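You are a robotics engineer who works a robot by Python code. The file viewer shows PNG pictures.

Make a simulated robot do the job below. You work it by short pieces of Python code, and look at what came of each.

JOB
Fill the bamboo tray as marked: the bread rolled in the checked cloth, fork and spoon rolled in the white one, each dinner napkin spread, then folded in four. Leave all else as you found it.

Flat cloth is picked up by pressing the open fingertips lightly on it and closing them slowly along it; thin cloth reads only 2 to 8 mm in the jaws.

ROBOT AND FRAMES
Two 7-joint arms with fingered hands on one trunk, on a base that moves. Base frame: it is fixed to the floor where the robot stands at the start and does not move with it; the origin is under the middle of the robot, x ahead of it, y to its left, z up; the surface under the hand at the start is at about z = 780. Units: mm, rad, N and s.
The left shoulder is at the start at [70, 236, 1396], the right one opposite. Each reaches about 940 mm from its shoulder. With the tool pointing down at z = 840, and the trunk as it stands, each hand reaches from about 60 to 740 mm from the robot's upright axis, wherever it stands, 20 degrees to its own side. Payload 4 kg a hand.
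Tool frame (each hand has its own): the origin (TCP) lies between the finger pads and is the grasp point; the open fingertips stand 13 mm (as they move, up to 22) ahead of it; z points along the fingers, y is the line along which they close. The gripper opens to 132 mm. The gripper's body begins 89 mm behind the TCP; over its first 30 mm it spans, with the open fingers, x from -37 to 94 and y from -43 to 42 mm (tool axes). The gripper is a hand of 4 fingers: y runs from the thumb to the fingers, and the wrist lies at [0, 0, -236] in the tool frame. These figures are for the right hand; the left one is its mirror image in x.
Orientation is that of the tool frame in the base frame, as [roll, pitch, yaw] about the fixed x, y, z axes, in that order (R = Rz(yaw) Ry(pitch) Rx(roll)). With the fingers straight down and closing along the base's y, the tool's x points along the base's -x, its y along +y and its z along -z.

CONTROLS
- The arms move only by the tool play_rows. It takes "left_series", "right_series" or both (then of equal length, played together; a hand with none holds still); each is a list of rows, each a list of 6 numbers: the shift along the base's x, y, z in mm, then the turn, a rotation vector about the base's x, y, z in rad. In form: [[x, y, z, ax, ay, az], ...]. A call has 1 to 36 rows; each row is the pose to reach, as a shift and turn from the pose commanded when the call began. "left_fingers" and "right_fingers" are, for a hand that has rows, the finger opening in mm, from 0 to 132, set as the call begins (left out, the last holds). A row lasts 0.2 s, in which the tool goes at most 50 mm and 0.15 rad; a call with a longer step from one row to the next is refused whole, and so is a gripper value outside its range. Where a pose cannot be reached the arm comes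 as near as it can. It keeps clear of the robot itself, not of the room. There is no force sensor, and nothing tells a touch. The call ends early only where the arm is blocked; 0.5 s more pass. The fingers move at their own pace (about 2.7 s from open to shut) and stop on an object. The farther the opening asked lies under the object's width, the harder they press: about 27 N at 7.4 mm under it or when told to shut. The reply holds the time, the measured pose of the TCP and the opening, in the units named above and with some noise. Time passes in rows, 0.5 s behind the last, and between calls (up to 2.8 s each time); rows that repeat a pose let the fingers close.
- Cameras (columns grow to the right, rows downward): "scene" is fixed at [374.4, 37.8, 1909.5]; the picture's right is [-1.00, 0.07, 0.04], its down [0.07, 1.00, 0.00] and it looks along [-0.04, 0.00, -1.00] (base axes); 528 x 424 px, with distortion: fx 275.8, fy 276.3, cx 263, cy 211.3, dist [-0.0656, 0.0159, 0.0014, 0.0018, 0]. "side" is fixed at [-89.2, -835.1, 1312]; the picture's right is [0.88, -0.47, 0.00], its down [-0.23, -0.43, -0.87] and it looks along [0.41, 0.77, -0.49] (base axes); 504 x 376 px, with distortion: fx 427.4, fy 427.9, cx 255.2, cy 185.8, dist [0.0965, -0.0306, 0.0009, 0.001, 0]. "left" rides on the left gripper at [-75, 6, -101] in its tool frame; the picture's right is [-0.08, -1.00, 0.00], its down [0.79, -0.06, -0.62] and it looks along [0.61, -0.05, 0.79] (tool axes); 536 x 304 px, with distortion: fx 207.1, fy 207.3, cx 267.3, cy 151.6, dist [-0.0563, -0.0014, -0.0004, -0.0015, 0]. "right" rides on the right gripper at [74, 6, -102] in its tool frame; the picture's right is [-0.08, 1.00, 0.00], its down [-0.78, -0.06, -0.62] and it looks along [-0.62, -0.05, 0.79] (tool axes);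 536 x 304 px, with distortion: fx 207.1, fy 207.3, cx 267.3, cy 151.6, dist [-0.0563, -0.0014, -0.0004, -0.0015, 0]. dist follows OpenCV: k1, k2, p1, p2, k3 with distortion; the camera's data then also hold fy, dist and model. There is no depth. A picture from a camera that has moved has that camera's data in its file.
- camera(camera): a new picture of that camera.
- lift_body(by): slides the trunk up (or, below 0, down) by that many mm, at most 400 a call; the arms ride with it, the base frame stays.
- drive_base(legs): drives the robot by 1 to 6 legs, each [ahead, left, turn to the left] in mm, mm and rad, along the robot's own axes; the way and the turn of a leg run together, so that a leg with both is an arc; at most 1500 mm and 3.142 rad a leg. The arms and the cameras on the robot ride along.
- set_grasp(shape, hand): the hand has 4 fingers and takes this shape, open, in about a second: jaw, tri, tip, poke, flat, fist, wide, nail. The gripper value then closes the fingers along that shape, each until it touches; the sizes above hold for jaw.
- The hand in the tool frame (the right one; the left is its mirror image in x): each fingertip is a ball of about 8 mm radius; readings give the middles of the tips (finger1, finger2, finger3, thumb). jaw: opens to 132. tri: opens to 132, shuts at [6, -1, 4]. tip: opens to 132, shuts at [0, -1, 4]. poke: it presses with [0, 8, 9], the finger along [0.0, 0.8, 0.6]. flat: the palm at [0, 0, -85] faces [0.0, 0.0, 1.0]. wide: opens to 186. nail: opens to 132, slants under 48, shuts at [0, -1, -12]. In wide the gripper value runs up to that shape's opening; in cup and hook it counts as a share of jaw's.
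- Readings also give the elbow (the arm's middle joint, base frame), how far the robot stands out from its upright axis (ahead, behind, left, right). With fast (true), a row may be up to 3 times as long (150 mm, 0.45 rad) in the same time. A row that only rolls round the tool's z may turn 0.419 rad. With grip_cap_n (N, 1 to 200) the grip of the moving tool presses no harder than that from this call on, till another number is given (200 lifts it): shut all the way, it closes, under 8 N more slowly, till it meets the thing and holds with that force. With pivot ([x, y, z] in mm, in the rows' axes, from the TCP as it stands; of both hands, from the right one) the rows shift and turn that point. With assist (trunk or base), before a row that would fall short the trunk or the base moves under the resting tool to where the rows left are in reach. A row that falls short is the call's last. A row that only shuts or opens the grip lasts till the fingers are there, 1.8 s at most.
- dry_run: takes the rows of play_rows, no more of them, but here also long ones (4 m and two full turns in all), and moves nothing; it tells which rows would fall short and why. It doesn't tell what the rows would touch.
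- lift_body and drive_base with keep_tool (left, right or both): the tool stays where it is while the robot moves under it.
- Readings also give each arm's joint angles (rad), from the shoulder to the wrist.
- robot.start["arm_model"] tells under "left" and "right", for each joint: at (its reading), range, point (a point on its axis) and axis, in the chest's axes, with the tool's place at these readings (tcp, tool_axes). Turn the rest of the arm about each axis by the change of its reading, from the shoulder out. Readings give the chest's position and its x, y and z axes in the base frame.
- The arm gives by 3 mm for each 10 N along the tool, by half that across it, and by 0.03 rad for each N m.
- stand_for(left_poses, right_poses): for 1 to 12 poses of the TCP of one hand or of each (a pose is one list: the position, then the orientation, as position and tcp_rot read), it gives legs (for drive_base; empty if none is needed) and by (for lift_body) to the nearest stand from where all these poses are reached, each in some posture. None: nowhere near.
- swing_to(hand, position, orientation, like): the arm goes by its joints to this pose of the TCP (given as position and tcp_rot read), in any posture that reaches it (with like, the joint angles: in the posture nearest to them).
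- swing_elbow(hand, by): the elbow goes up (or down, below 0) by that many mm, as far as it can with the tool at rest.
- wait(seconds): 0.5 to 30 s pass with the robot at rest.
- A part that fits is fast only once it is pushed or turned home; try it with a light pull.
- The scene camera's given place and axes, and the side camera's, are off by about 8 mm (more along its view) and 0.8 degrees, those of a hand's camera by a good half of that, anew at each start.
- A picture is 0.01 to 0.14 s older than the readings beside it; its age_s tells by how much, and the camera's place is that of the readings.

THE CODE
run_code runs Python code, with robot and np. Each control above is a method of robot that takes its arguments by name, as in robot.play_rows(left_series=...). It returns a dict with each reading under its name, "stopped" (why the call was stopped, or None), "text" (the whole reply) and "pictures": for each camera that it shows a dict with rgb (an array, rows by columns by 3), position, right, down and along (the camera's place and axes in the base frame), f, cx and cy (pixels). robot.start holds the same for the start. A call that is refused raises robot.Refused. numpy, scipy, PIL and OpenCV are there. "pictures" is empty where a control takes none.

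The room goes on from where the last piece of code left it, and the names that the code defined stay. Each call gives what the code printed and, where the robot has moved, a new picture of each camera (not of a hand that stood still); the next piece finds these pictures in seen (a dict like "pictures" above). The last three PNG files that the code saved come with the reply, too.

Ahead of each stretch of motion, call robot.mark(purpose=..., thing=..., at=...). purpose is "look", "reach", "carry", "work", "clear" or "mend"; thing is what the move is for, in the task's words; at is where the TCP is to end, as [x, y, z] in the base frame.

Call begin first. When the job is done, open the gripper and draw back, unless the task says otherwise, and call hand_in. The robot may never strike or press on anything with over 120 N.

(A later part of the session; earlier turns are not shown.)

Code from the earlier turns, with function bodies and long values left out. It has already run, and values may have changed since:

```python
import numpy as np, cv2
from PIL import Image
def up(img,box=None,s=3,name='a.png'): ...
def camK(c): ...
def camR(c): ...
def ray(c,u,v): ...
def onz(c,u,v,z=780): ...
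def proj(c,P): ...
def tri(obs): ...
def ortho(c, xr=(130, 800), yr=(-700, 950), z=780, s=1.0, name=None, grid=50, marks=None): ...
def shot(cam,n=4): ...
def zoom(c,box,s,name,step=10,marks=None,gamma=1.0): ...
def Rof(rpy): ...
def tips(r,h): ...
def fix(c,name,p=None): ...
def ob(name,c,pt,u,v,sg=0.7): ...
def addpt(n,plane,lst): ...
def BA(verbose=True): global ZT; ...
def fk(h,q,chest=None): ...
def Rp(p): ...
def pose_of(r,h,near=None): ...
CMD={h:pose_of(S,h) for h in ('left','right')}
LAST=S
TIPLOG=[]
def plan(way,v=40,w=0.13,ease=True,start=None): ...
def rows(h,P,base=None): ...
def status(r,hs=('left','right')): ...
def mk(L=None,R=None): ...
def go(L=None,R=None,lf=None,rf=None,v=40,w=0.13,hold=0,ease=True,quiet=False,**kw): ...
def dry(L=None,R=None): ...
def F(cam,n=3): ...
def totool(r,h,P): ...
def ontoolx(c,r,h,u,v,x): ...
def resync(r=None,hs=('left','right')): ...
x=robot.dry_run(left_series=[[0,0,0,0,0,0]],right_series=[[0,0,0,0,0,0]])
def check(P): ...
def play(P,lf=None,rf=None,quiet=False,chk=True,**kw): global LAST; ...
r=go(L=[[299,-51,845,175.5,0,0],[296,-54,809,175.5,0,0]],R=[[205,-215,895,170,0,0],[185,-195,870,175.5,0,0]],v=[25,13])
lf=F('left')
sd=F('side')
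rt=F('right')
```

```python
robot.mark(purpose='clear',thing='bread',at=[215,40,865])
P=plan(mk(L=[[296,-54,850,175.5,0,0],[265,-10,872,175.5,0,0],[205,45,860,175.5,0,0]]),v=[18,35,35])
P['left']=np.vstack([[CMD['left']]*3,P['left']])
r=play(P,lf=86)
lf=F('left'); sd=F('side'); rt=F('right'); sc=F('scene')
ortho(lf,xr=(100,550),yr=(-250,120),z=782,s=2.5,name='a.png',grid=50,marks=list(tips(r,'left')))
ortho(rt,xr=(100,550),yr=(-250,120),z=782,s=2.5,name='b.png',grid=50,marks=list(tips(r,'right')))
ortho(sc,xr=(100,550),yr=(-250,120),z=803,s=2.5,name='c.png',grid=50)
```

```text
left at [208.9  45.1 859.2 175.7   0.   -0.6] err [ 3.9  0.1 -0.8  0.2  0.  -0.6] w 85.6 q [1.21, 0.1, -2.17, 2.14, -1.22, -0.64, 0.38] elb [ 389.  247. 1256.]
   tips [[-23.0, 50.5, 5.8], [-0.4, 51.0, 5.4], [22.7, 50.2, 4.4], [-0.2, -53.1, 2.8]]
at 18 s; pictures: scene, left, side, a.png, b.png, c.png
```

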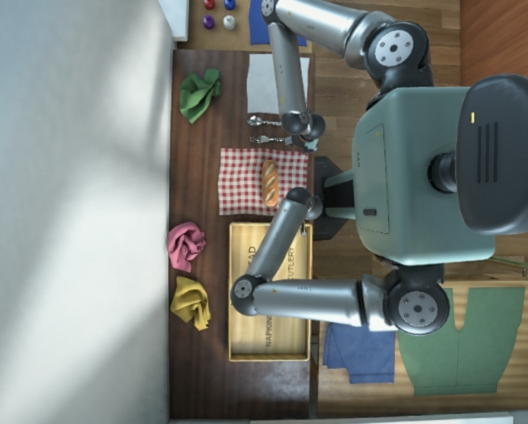

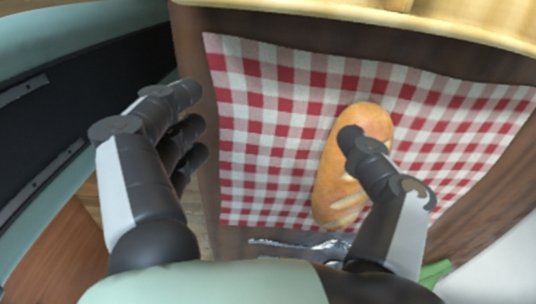

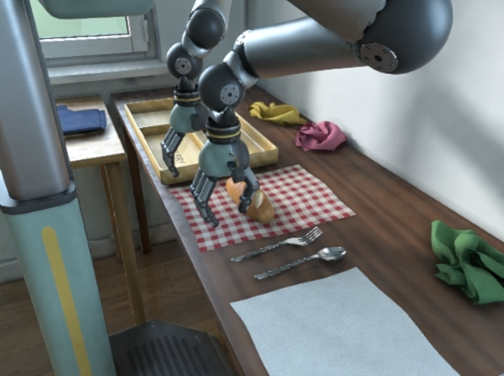

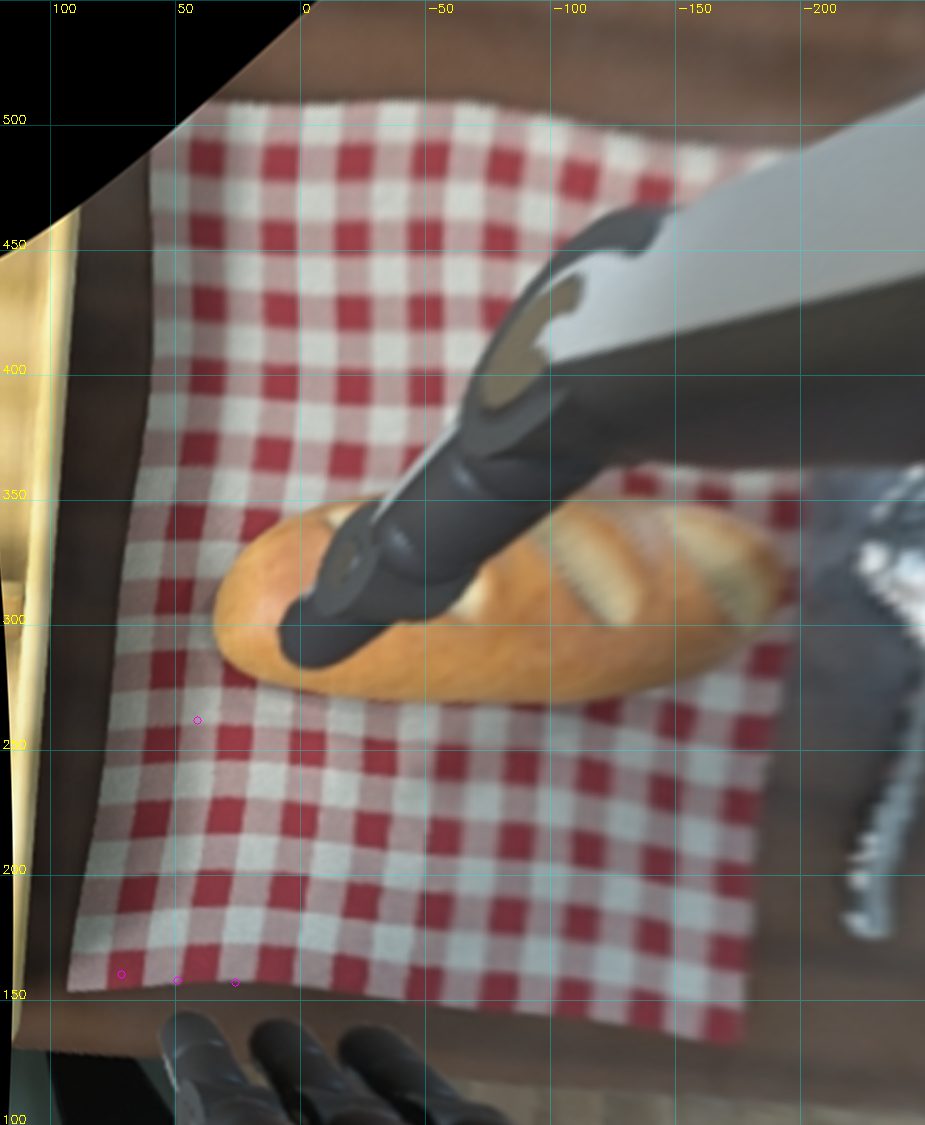

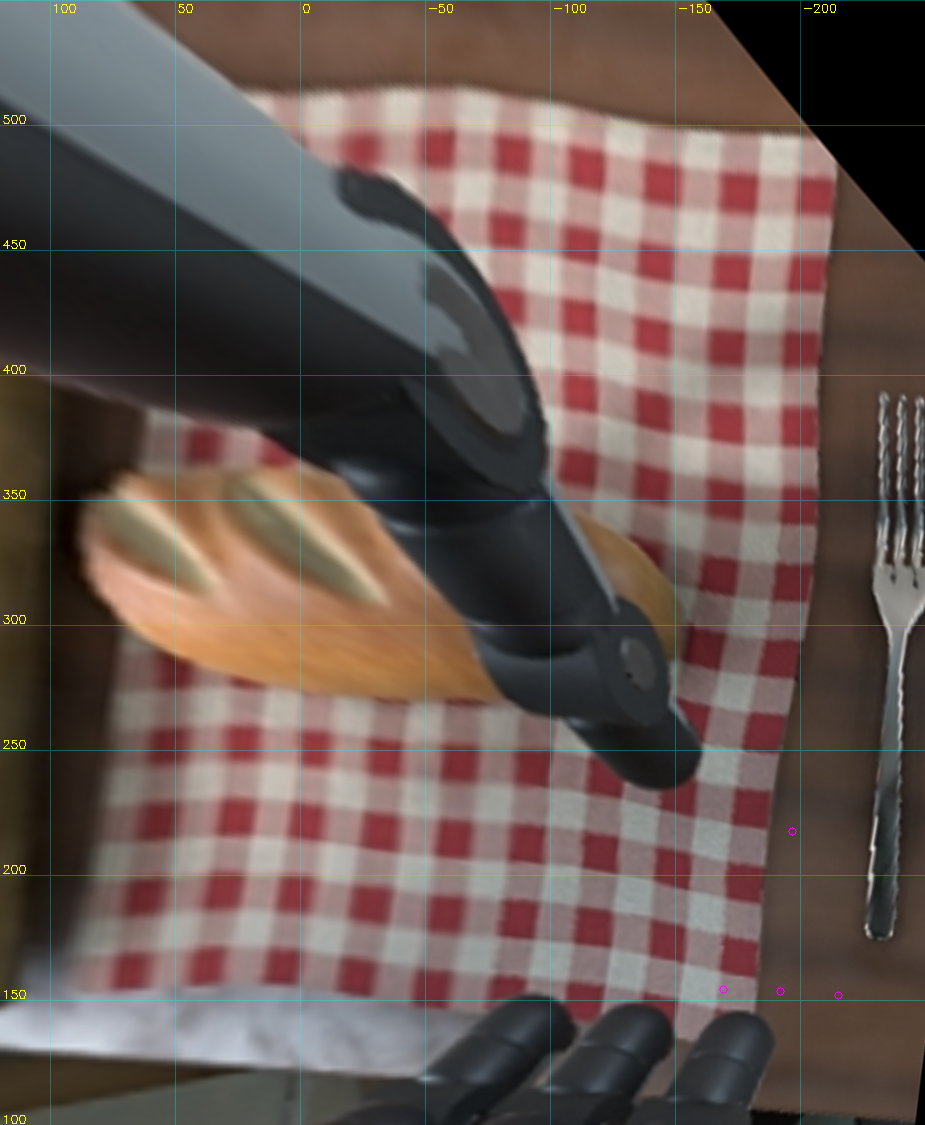

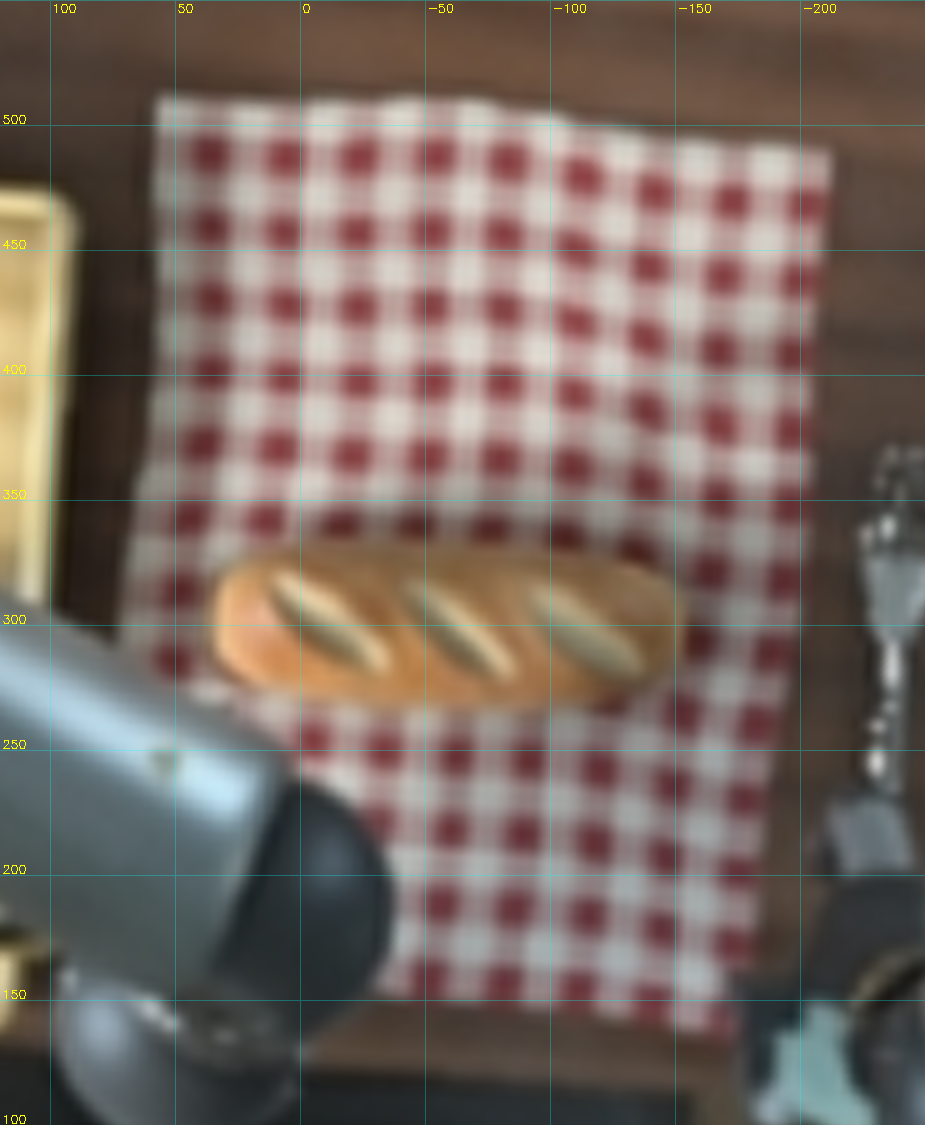

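```python
robot.mark(purpose='reach',thing='checked cloth',at=[195,50,792])
r=go(L=[[196,50,815,175.5,0,0],[195,50,792,175.5,0,0]],R=[[178,-147,818,175.5,0,0],[176,-144,792,175.5,0,0]],v=[18,8],lf=46,grip_cap_n=200)
lf=F('left'); sd=F('side'); rt=F('right')
a=zoom(lf,(100,30,436,230),3,None,step=20,marks=proj(lf,tips(r,'left'))); b=zoom(rt,(100,30,436,230),3,None,step=20,marks=proj(rt,tips(r,'right')))
Image.fromarray(np.vstack([a,b])).save('a.png')
```

```text
left at [194.9  50.3 795.7 175.6   0.1  -0.1] err [-0.1  0.3  3.7  0.1  0.1 -0.1] w 46.8 q [1.05, 0.16, -2.21, 1.97, -1.08, -0.74, 0.14] elb [ 362.  267. 1206.]
   tips [[-23.1, 30.7, 4.9], [-0.3, 30.7, 5.4], [23.5, 30.4, 4.8], [-0.6, -33.4, 2.9]]
right at [ 175.4 -143.5  794.4  175.6    0.1    0.1] err [-0.6  0.5  2.4  0.1  0.1  0.1] w 45.9 q [0.8, 0.63, -1.97, 2.11, -1.07, -0.96, -0.14] elb [ 277. -413. 1179.]
   tips [[22.6, 29.9, 4.9], [-0.5, 29.8, 5.2], [-22.9, 29.9, 5.1], [-0.1, -33.1, 4.3]]
at 21 s; pictures: scene, right, left, side, a.png
```

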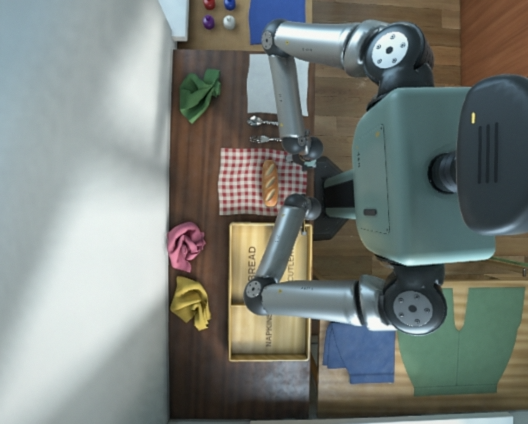

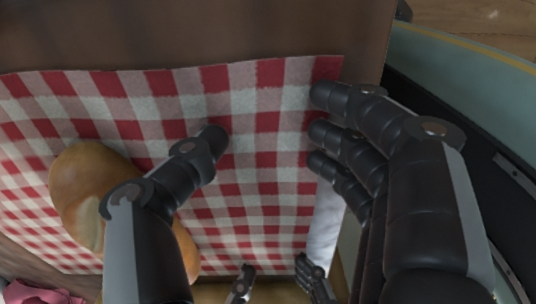

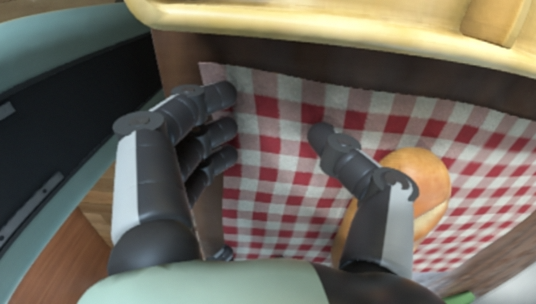

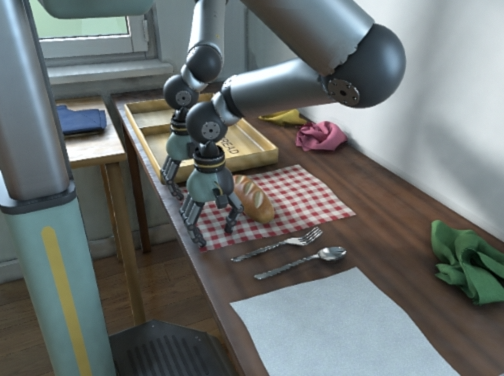

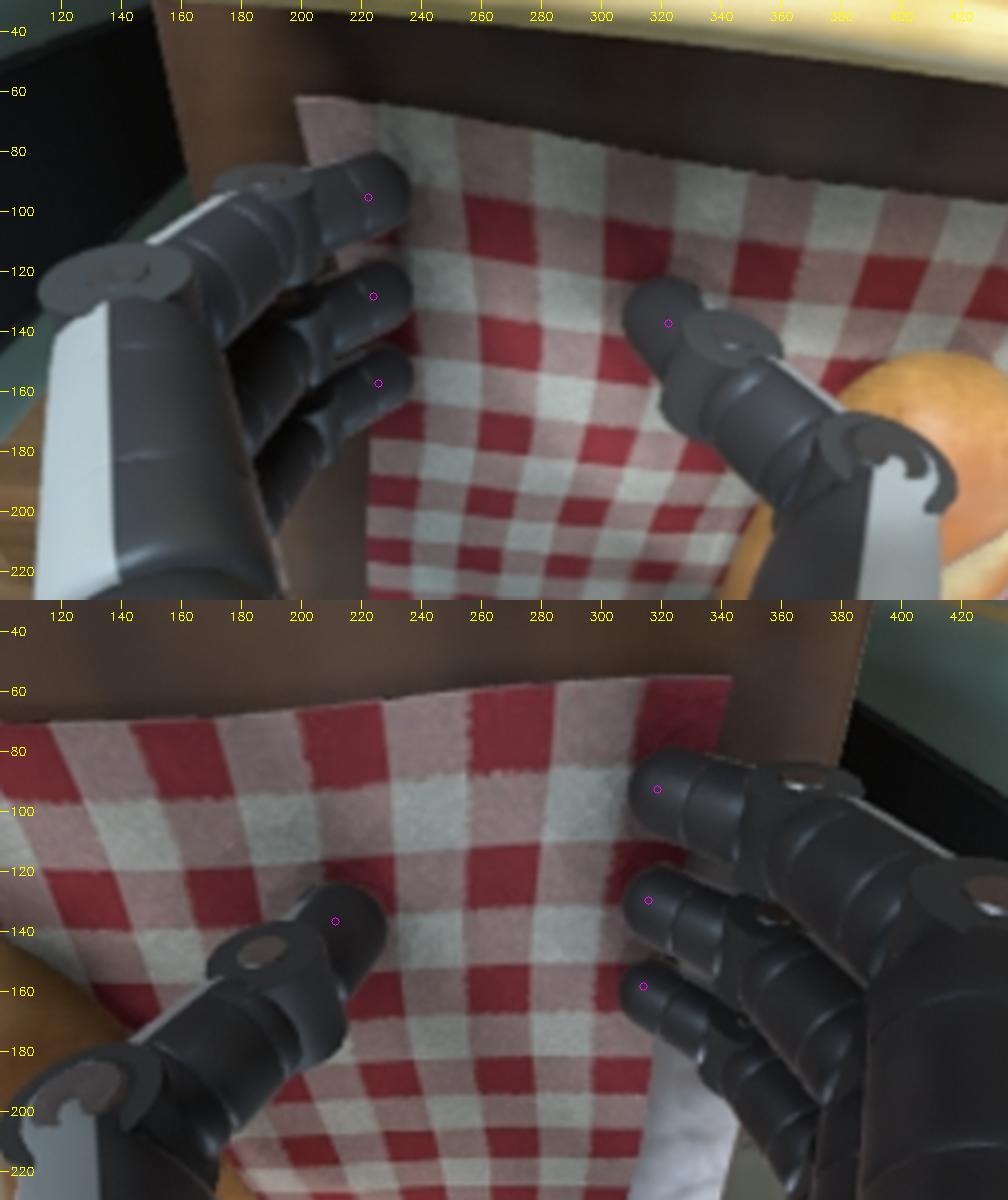

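```python
robot.mark(purpose='reach',thing='checked cloth',at=[215,48,793])
r=go(L=[[215,48.5,793,175.5,0,1.5]],R=[[196,-145.5,792.5,175.5,0,1.0]],v=3.5,ease=False,hold=4,lf=0,rf=0,grip_cap_n=7.5)
def both(r,name='a.png',box=(100,30,436,230),s=3):
    global lf,rt
    lf=F('left'); rt=F('right')
    a=zoom(lf,box,s,None,step=20); b=zoom(rt,box,s,None,step=20)
    Image.fromarray(np.vstack([a,b])).save(name)
both(r); print(r['clock'])
```

```text
left at [215.5  47.7 795.7 175.7   0.1   0.9] err [ 0.5 -0.8  2.7  0.2  0.1 -0.6] w 0.0 q [1.08, 0.18, -2.18, 1.94, -1.07, -0.68, 0.09] elb [ 369.  269. 1218.]
   tips [[-23.4, 2.9, 6.0], [-0.8, 8.1, 5.9], [22.6, 4.2, 5.4], [0.5, -10.6, 4.7]]
right at [ 193.5 -143.7  796.3  175.9    0.2    0.7] err [-2.5  1.8  3.8  0.4  0.2 -0.3] w 0.0 q [0.83, 0.64, -1.95, 2.09, -1.08, -0.9, -0.17] elb [ 280. -416. 1186.]
   tips [[23.3, 3.2, 5.6], [-0.3, 8.1, 6.5], [-22.8, 3.6, 5.8], [-0.5, -10.0, 4.1]]
23.1
at 23 s; pictures: scene, right, left, side, a.png
```

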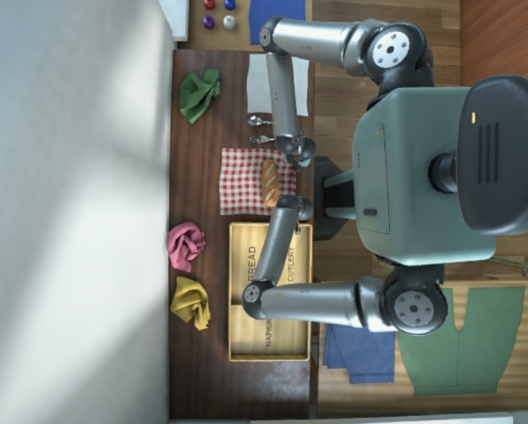

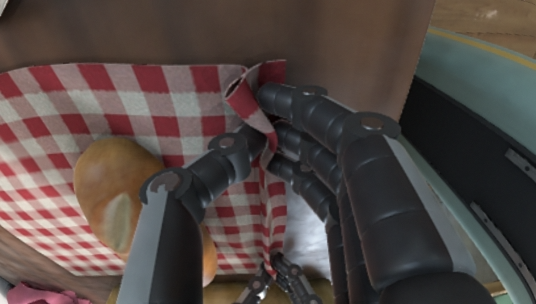

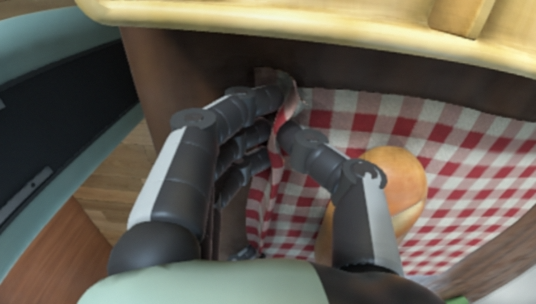

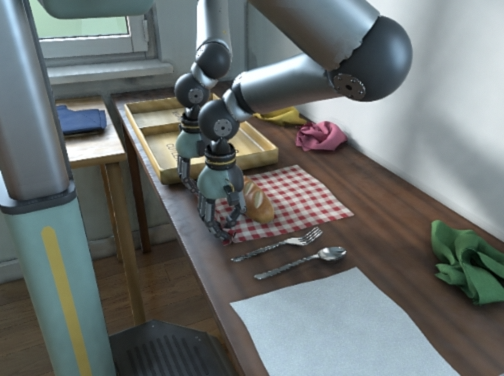

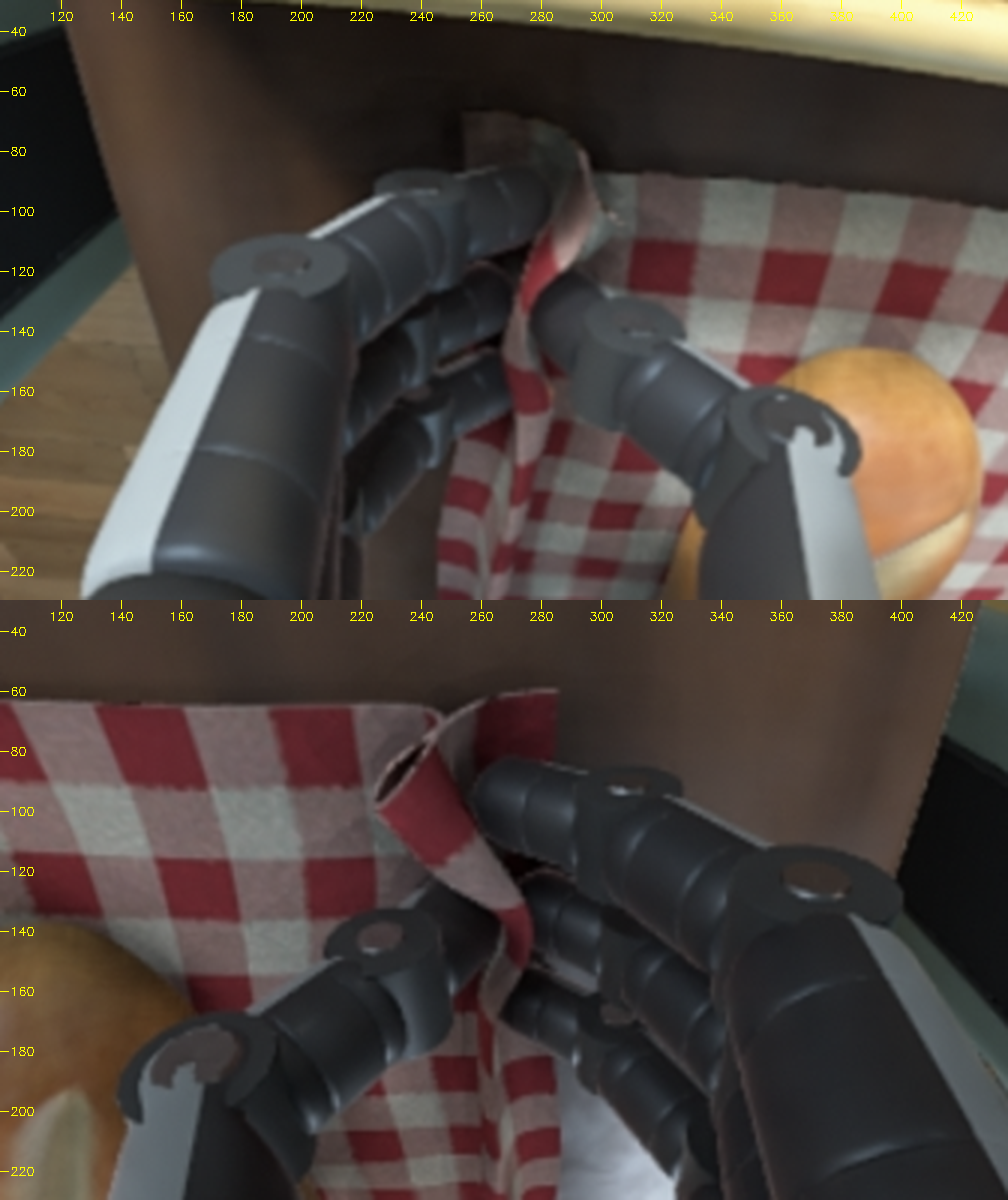

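```python
robot.mark(purpose='work',thing='checked cloth',at=[310,42,843])
r=go(L=[[220,48,818,175.5,0,0],[250,46,850,176,0,0],[287,43,853,177,0,0],[310,42,843,177,0,0]],
     R=[[202,-146,822,175.5,0,0],[245,-148,862,176,0,0],[295,-151,860,177,0,0],[322,-152,843,177,0,0]],v=16,lf=0,rf=0,grip_cap_n=15)
both(r,box=(60,30,476,304),s=2.4)
sd=F('side'); zoom(sd,(150,110,370,270),5,'b.png')
```

```text
left at [310.7  42.6 842.7 177.1  -0.1  -0.3] err [ 0.7  0.6 -0.3  0.1 -0.1 -0.3] w 0.0 q [1.24, 0.24, -2.05, 1.92, -1.14, -0.5, 0.02] elb [ 391.  288. 1268.]
   tips [[-23.2, -5.2, 1.7], [-0.5, 9.3, 6.4], [23.1, 1.4, 3.1], [0.5, -9.4, 3.4]]
right at [ 321.3 -150.   844.6  177.5    0.1    0.1] err [-0.7  2.   1.6  0.5  0.1  0.1] w 0.0 q [1.14, 0.63, -1.93, 2.03, -1.14, -0.58, -0.2] elb [ 334. -418. 1261.]
   tips [[23.2, -4.2, 2.2], [0.0, 11.1, 7.2], [-23.7, -0.2, 4.3], [-0.7, -6.3, 2.7]]
at 26 s; pictures: scene, right, left, side, a.png, b.png
```

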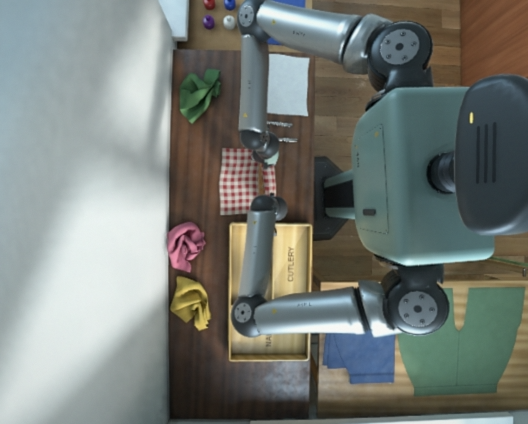

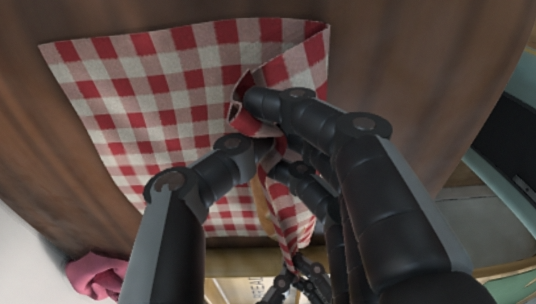

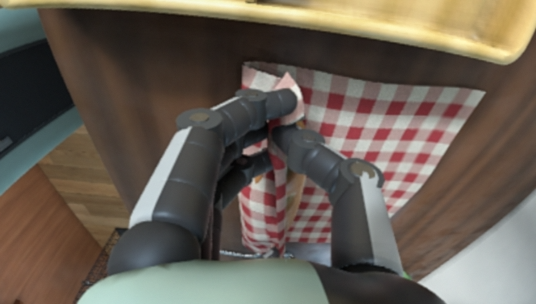

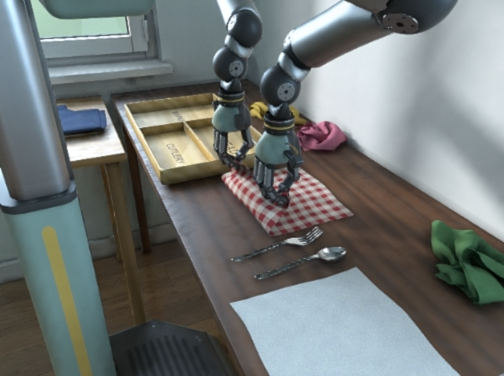

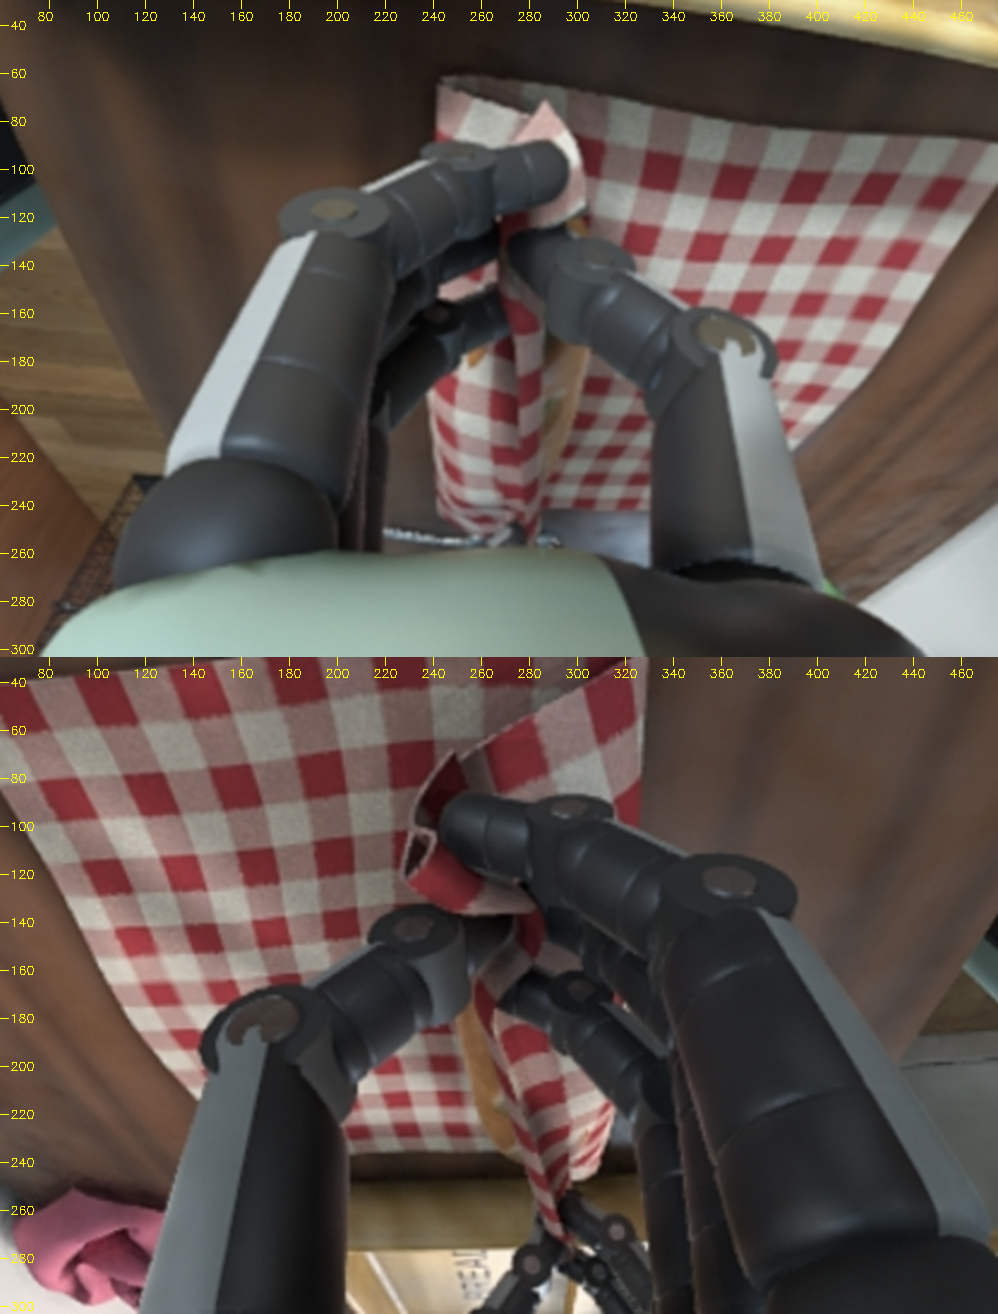

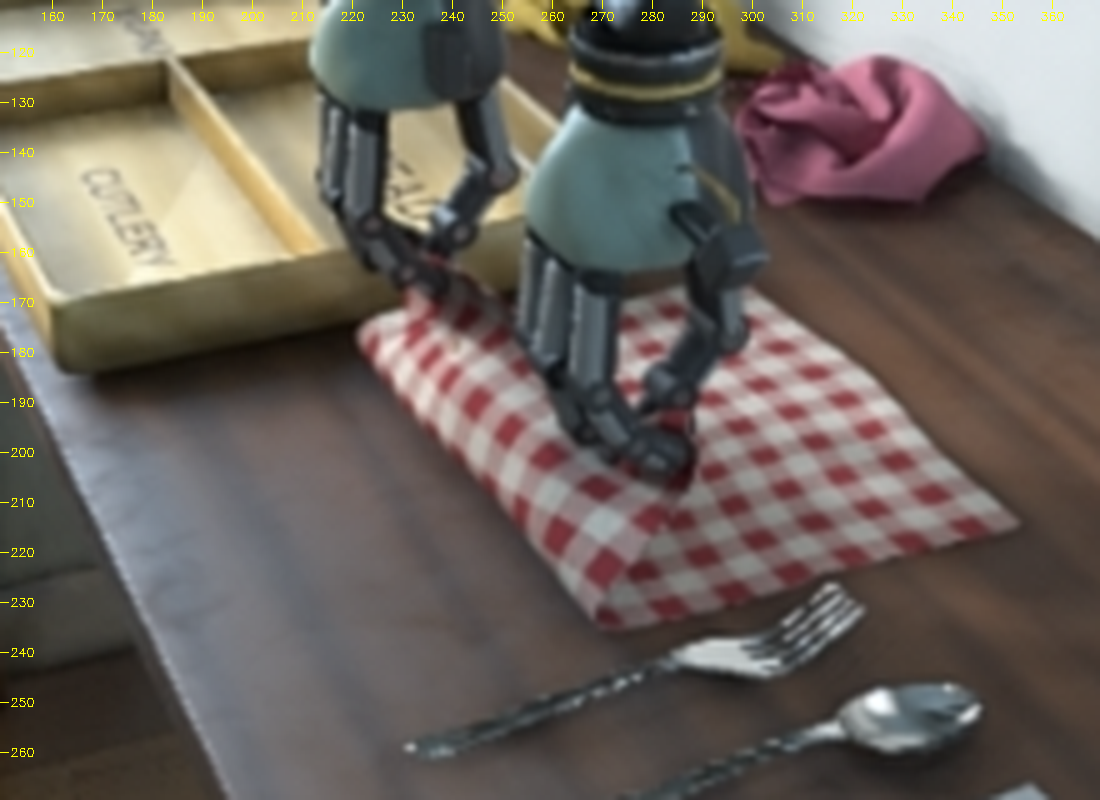

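```python
robot.mark(purpose='work',thing='checked cloth',at=[342,-152,833])
r=go(L=[[332,41,833,177,0,0]],R=[[342,-152,833,177,0,0]],v=10,quiet=True)
sd=F('side'); a=zoom(sd,(200,130,370,250),5,None)
r=go(L=[[355,40,828,177,0,0],[385,38,815,177,0,0]],R=[[365,-153,828,177,0,0],[392,-155,815,177,0,0]],v=8,lf=40,rf=40)
both(r,box=(60,30,476,304),s=2.4)
sd=F('side'); b=zoom(sd,(200,130,370,250),5,None); Image.fromarray(np.vstack([a,b])).save('b.png')
```

```text
left at [386.7  38.8 813.6 177.5   0.2  -0.3] err [ 1.7  0.8 -1.4  0.5  0.2 -0.3] w 40.3 q [1.24, 0.22, -2.06, 1.65, -1.04, -0.38, -0.2] elb [ 392.  286. 1270.]
   tips [[-22.6, 27.9, 4.9], [-0.1, 28.2, 5.3], [23.0, 27.1, 4.7], [1.0, -29.5, 2.1]]
right at [ 390.8 -153.8  814.2  177.4    0.2    0. ] err [-1.2  1.2 -0.8  0.4  0.2  0. ] w 40.4 q [1.16, 0.58, -1.93, 1.77, -1.05, -0.45, -0.39] elb [ 344. -402. 1262.]
   tips [[23.6, 28.0, 5.0], [-0.3, 27.5, 4.9], [-23.4, 30.0, 5.3], [0.2, -29.8, 3.9]]
at 30 s; pictures: scene, right, left, side, a.png, b.png
```

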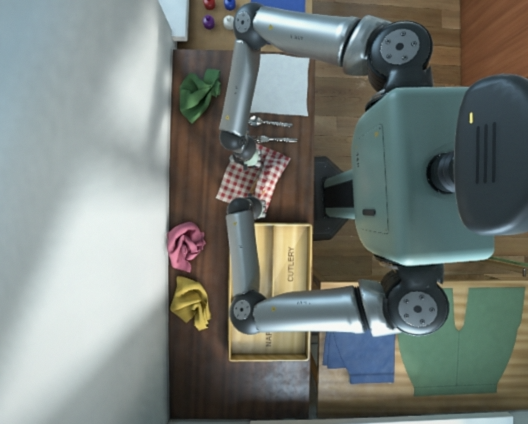

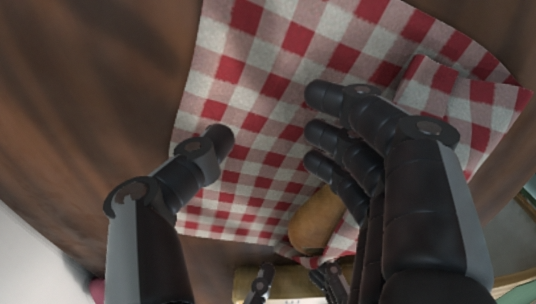

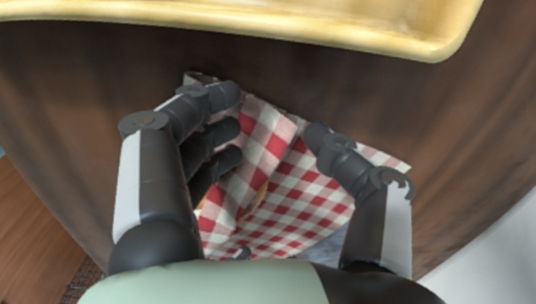

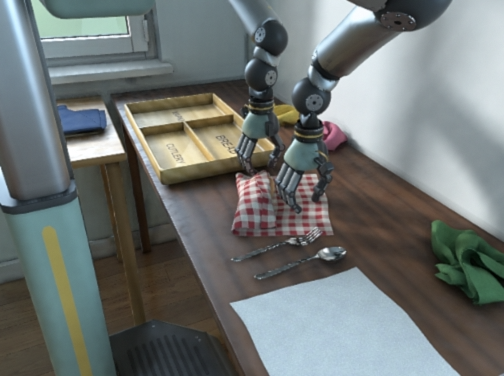

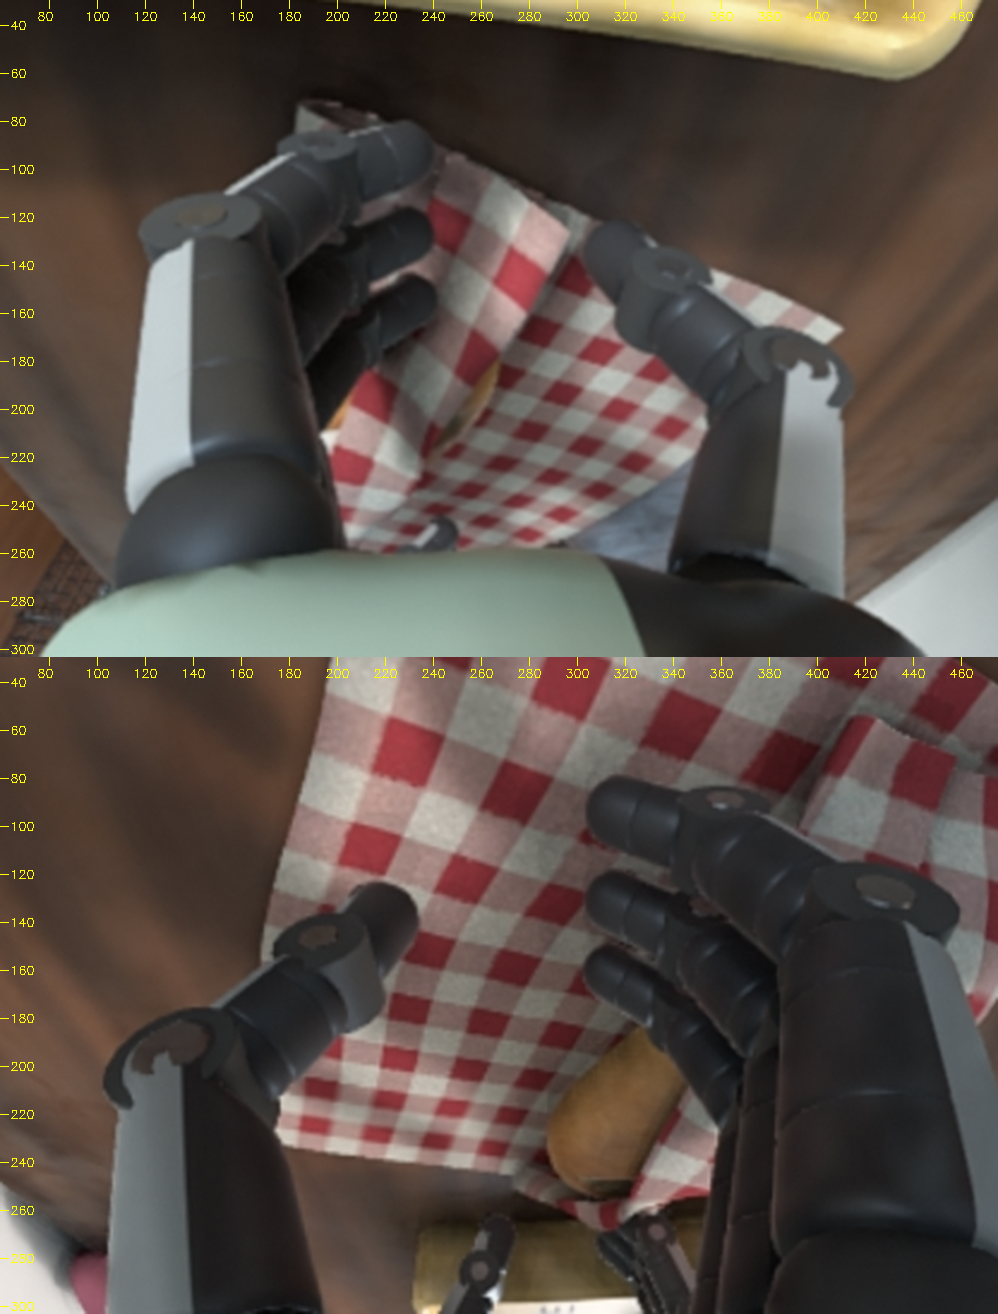

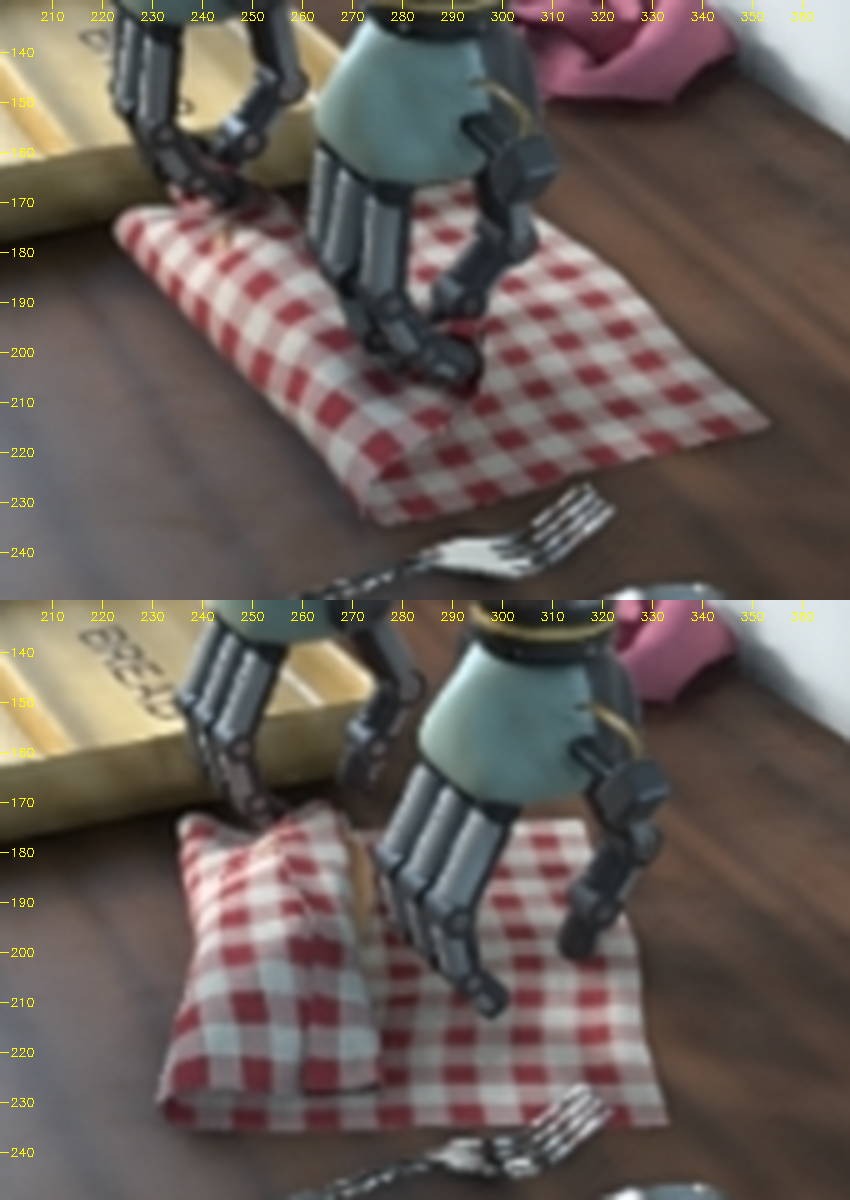

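```python
robot.mark(purpose='reach',thing='checked cloth',at=[480,-20,880])
r=go(L=[[390,38,850,177,0,0],[470,20,890,160,0,0]],R=[[394,-157,850,177,0,0],[420,-235,890,160,0,0]],v=[20,35],lf=46,rf=46)
lf=F('left'); sd=F('side'); rt=F('right'); sc=F('scene')
a=ortho(lf,xr=(150,600),yr=(-300,120),z=790,s=2,grid=50); b=ortho(rt,xr=(150,600),yr=(-300,120),z=790,s=2,grid=50)
Image.fromarray(np.hstack([a,b])).save('a.png')
ortho(sc,xr=(150,600),yr=(-300,120),z=783,s=2.5,name='c.png',grid=50)
zoom(sd,(200,130,370,260),7,'b.png')
```

```text
left at [470.6  20.7 889.7 160.3   0.2  -0.4] err [ 0.6  0.7 -0.3  0.3  0.2 -0.4] w 46.2 q [1.42, 0.17, -1.99, 1.54, -1.12, -0.15, -0.55] elb [ 413.  268. 1332.]
   tips [[-22.8, 30.4, 5.5], [0.0, 31.3, 4.5], [23.8, 30.5, 4.8], [0.0, -31.9, 2.9]]
right at [ 419.6 -235.3  889.9  160.3    0.2    0. ] err [-0.4 -0.3 -0.1  0.3  0.2  0. ] w 45.4 q [1.27, 0.84, -1.82, 1.92, -1.18, -0.35, -0.2] elb [ 312. -476. 1316.]
   tips [[23.4, 30.1, 5.2], [0.1, 31.0, 4.6], [-23.5, 30.3, 4.9], [0.3, -32.2, 3.5]]
at 32 s; pictures: scene, right, left, side, a.png, c.png, b.png
```

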